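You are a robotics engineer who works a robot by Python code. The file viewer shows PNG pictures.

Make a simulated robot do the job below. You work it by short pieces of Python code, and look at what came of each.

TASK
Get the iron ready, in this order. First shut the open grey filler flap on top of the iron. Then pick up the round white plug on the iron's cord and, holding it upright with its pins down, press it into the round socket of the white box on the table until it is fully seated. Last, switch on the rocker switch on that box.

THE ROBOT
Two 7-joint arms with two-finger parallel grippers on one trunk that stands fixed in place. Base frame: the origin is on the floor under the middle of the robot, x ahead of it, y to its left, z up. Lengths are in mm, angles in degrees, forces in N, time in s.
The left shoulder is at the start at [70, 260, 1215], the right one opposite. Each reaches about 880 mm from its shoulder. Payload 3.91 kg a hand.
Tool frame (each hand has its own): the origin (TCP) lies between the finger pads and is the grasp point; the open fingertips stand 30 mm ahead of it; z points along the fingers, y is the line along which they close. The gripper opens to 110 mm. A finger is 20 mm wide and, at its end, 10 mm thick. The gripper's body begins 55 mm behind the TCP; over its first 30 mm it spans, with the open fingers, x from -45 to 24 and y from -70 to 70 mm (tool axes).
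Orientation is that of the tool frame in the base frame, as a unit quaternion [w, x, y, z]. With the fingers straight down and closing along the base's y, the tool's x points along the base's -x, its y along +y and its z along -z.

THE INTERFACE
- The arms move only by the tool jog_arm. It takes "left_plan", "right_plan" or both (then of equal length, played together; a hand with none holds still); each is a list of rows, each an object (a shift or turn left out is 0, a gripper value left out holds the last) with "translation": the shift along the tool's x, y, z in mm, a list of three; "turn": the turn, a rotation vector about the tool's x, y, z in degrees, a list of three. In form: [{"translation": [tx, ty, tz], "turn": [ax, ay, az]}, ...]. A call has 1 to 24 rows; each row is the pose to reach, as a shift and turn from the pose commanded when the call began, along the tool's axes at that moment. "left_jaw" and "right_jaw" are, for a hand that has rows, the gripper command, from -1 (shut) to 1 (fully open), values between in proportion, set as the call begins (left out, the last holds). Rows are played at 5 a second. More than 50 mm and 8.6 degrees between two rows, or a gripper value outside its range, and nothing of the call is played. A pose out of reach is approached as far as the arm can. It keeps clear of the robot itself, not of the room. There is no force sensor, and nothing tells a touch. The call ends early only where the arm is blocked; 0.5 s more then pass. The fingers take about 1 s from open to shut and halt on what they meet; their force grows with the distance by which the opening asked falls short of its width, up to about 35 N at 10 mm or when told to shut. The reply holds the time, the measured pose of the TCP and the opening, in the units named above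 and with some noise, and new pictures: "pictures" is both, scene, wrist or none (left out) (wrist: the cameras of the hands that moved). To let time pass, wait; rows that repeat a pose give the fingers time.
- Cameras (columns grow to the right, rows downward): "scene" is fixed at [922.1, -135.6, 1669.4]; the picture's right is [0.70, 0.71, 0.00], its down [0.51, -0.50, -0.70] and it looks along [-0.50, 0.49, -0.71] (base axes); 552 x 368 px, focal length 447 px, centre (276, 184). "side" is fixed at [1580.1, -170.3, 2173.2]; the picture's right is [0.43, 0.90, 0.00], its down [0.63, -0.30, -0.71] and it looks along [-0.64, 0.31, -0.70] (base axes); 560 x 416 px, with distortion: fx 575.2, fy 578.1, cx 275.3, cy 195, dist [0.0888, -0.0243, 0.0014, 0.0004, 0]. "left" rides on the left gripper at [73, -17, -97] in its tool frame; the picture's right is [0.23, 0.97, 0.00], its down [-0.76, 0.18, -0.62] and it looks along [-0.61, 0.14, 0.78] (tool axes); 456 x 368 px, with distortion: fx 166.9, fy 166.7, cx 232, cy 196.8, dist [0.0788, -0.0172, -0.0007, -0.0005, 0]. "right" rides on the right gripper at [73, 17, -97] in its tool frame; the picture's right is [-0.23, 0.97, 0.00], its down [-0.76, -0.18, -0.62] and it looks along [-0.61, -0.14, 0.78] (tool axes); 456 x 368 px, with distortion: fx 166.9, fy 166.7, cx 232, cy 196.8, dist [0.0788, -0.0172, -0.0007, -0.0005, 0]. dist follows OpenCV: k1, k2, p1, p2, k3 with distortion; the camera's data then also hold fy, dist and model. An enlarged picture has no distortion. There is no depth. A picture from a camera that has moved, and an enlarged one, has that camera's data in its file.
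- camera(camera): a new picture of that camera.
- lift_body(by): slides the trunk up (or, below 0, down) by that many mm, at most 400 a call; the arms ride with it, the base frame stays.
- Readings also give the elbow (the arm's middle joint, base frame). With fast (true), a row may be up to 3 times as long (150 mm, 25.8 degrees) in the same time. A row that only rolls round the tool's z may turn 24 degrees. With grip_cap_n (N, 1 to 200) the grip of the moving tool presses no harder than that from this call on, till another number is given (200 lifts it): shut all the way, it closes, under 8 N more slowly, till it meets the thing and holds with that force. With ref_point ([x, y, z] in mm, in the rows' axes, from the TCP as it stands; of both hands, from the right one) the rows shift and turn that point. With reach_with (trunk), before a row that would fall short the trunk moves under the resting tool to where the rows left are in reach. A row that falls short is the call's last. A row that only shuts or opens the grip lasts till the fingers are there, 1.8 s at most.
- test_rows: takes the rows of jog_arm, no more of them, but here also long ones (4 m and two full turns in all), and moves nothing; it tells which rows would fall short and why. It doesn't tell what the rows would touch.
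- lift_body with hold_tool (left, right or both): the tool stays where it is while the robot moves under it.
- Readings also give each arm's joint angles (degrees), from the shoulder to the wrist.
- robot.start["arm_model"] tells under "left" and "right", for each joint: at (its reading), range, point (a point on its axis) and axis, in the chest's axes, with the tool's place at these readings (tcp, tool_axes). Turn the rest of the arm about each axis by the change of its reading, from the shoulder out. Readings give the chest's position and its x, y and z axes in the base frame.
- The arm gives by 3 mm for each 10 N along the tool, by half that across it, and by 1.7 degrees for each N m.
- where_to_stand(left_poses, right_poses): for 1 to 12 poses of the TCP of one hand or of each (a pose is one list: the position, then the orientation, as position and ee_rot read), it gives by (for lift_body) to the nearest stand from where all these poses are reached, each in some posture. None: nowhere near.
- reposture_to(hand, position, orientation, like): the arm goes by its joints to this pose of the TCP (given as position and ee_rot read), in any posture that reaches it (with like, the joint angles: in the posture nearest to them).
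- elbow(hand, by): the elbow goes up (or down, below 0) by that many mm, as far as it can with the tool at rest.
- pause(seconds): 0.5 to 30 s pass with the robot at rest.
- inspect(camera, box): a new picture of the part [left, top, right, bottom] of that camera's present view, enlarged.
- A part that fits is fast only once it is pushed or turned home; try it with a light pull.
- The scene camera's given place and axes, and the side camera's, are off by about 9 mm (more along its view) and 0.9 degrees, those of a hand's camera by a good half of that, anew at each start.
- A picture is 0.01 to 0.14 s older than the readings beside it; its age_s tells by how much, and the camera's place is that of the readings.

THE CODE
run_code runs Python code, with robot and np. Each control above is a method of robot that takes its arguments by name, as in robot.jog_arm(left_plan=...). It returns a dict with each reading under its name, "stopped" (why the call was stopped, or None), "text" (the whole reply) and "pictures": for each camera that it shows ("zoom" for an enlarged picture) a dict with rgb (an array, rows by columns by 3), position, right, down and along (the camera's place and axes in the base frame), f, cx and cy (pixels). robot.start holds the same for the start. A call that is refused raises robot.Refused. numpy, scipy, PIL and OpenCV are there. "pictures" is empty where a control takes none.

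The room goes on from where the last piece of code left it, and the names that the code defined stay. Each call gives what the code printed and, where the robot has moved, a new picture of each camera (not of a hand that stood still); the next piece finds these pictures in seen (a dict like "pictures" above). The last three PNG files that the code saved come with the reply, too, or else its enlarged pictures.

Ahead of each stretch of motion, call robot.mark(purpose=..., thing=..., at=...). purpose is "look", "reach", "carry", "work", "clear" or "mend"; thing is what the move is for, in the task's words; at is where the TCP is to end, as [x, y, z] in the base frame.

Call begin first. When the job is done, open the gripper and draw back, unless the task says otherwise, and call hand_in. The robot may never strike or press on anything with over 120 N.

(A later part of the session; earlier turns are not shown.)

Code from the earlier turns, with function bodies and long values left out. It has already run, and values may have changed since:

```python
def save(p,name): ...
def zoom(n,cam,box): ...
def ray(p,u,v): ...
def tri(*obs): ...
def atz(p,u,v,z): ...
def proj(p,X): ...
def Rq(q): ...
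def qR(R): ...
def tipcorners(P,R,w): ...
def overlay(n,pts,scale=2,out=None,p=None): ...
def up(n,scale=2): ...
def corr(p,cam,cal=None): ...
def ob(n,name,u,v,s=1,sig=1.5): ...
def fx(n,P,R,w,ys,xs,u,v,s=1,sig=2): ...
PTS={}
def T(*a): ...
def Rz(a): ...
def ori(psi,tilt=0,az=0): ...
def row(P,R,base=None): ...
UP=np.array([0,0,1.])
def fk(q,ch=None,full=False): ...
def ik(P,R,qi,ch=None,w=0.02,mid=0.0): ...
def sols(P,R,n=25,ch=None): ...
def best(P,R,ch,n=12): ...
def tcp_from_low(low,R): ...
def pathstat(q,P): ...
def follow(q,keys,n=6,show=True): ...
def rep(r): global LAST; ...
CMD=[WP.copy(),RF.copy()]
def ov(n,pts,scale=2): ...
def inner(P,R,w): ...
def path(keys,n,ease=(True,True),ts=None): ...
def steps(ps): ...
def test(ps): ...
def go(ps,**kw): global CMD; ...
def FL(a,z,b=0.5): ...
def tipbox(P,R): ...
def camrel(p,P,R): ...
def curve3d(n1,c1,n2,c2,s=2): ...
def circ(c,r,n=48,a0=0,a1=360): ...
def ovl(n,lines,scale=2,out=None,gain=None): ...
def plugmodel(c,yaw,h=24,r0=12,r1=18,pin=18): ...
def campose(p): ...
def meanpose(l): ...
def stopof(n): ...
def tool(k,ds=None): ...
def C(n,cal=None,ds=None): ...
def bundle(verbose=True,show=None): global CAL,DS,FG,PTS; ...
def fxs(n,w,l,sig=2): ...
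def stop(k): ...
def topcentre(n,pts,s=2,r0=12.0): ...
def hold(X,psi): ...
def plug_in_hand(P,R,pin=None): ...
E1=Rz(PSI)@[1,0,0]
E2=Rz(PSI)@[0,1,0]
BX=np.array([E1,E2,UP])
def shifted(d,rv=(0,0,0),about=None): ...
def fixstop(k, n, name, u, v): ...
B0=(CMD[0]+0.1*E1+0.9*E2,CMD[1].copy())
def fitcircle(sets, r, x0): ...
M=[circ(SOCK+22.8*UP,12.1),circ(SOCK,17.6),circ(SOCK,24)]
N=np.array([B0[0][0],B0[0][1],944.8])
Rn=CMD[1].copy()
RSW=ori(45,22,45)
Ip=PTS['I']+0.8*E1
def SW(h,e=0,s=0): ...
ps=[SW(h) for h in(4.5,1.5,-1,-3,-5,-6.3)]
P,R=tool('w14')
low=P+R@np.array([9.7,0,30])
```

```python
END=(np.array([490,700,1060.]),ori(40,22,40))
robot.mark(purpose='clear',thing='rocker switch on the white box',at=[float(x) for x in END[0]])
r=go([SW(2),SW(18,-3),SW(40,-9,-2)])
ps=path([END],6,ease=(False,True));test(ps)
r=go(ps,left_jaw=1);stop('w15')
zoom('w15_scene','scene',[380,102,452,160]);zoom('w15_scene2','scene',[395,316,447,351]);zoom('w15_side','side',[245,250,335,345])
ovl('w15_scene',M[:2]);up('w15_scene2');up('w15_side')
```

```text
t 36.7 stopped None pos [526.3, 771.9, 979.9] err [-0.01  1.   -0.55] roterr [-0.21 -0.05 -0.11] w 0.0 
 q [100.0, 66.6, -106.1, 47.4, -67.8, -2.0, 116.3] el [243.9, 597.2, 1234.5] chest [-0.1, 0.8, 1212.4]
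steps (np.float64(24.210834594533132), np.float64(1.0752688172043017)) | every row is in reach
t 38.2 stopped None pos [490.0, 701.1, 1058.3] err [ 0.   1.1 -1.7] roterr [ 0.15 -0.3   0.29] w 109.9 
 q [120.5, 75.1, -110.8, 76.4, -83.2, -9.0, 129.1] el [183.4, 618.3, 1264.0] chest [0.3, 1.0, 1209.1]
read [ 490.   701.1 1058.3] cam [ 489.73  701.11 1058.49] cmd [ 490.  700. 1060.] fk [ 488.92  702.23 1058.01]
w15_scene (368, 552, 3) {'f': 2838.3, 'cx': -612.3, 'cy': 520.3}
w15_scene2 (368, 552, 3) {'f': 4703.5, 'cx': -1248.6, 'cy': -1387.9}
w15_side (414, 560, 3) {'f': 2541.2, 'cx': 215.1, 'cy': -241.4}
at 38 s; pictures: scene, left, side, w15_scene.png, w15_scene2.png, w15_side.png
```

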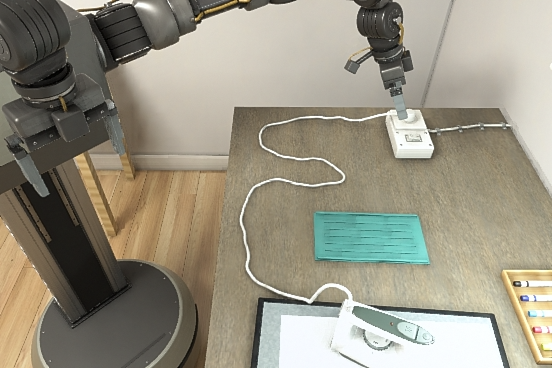

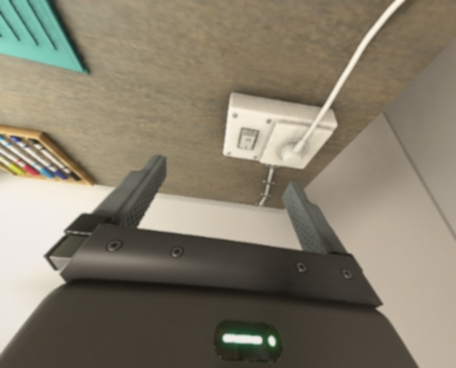

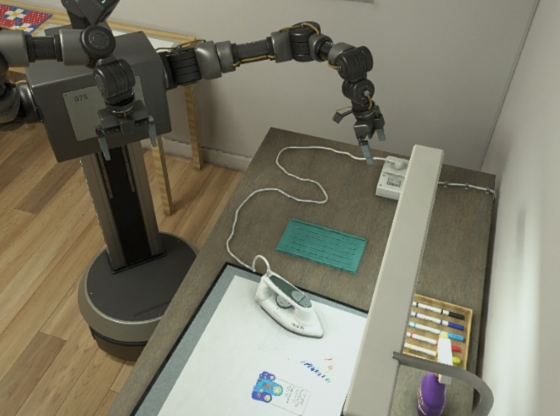

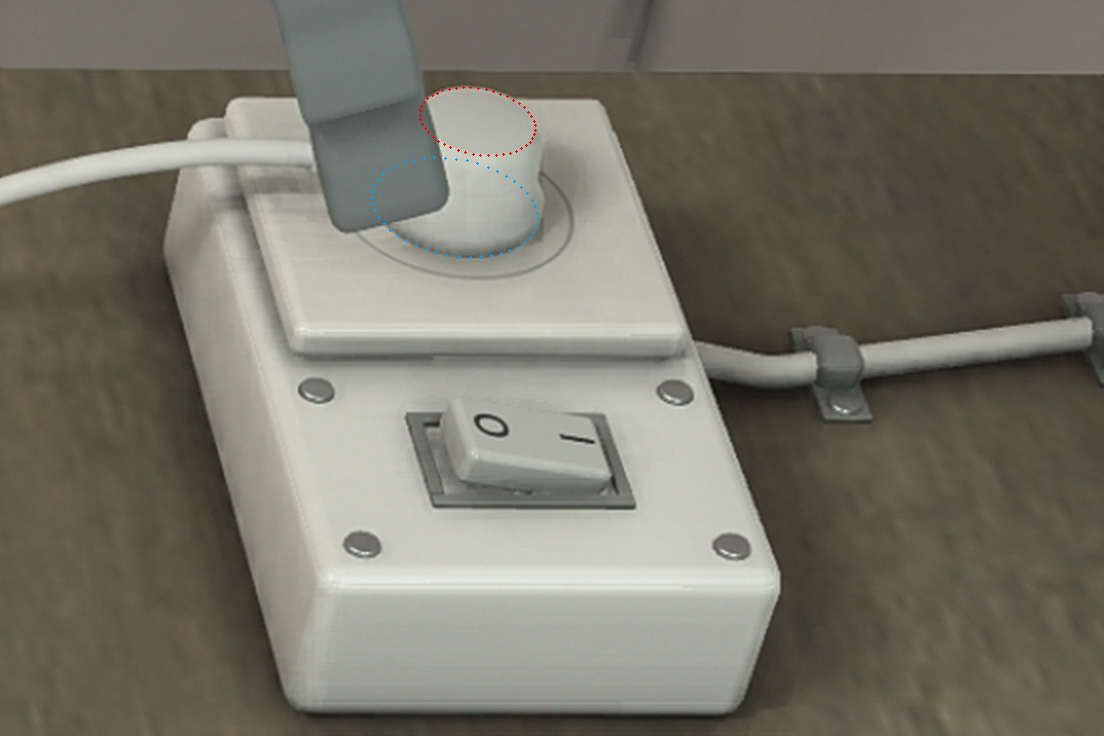

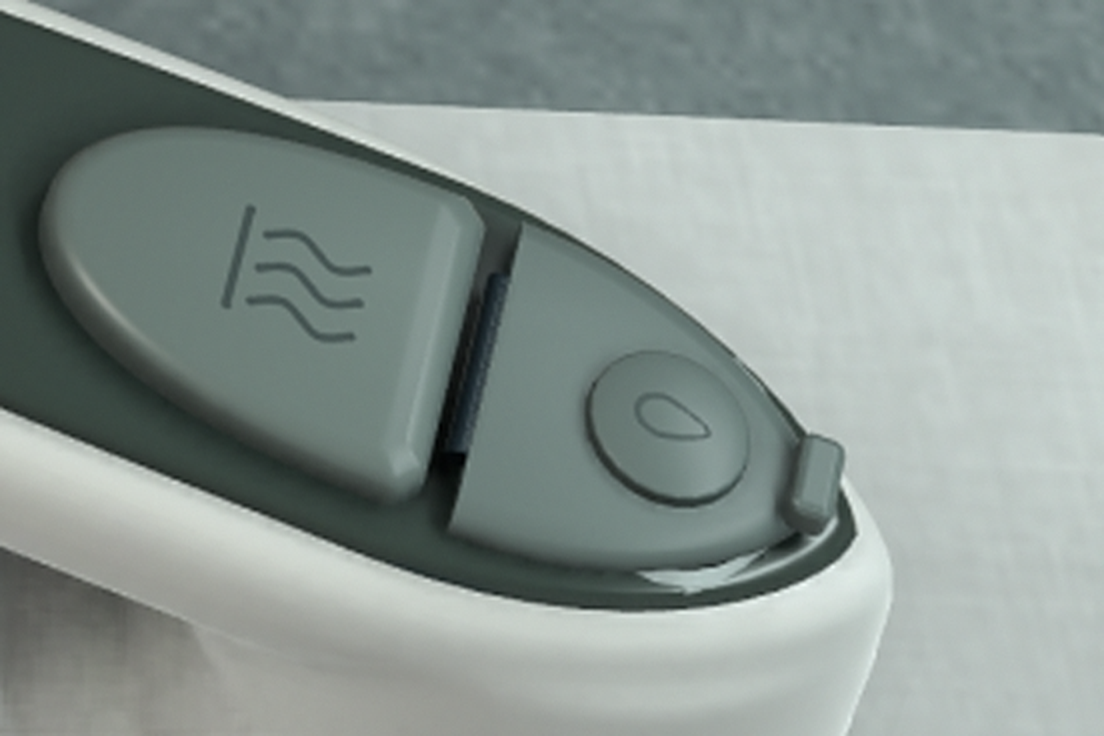

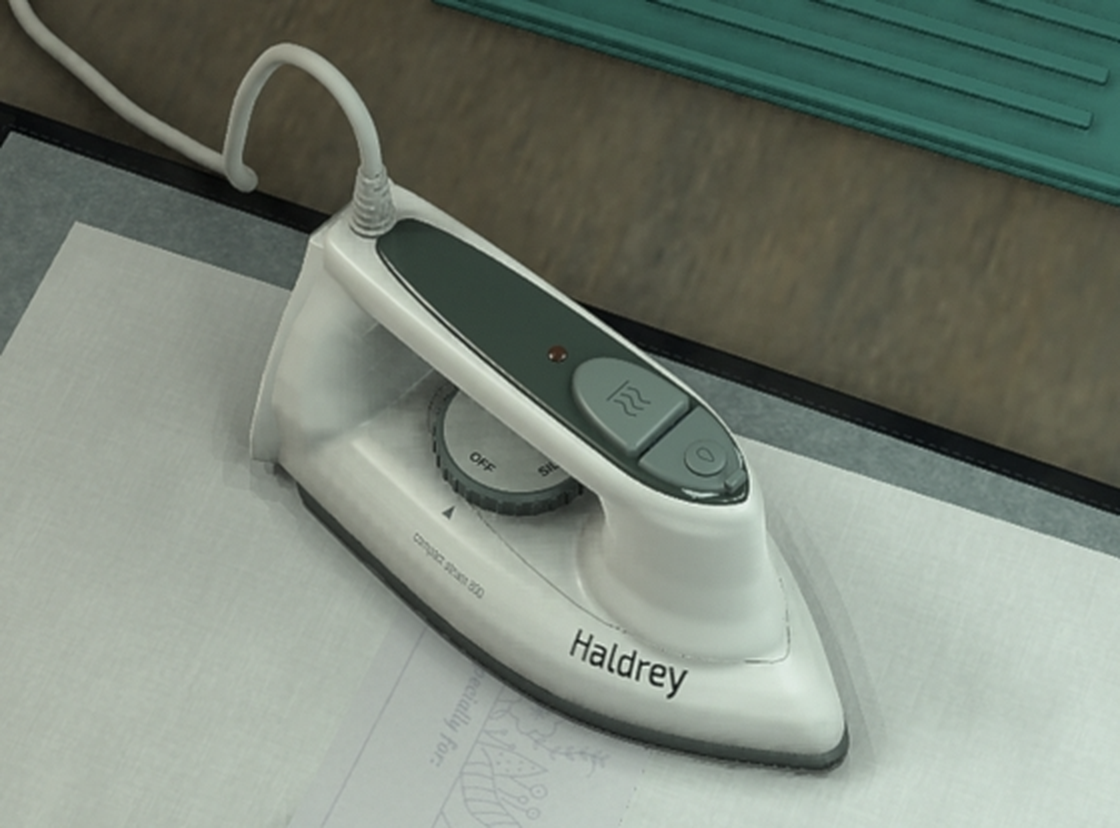

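Request:
hand_in()

```text
Handed in.
```

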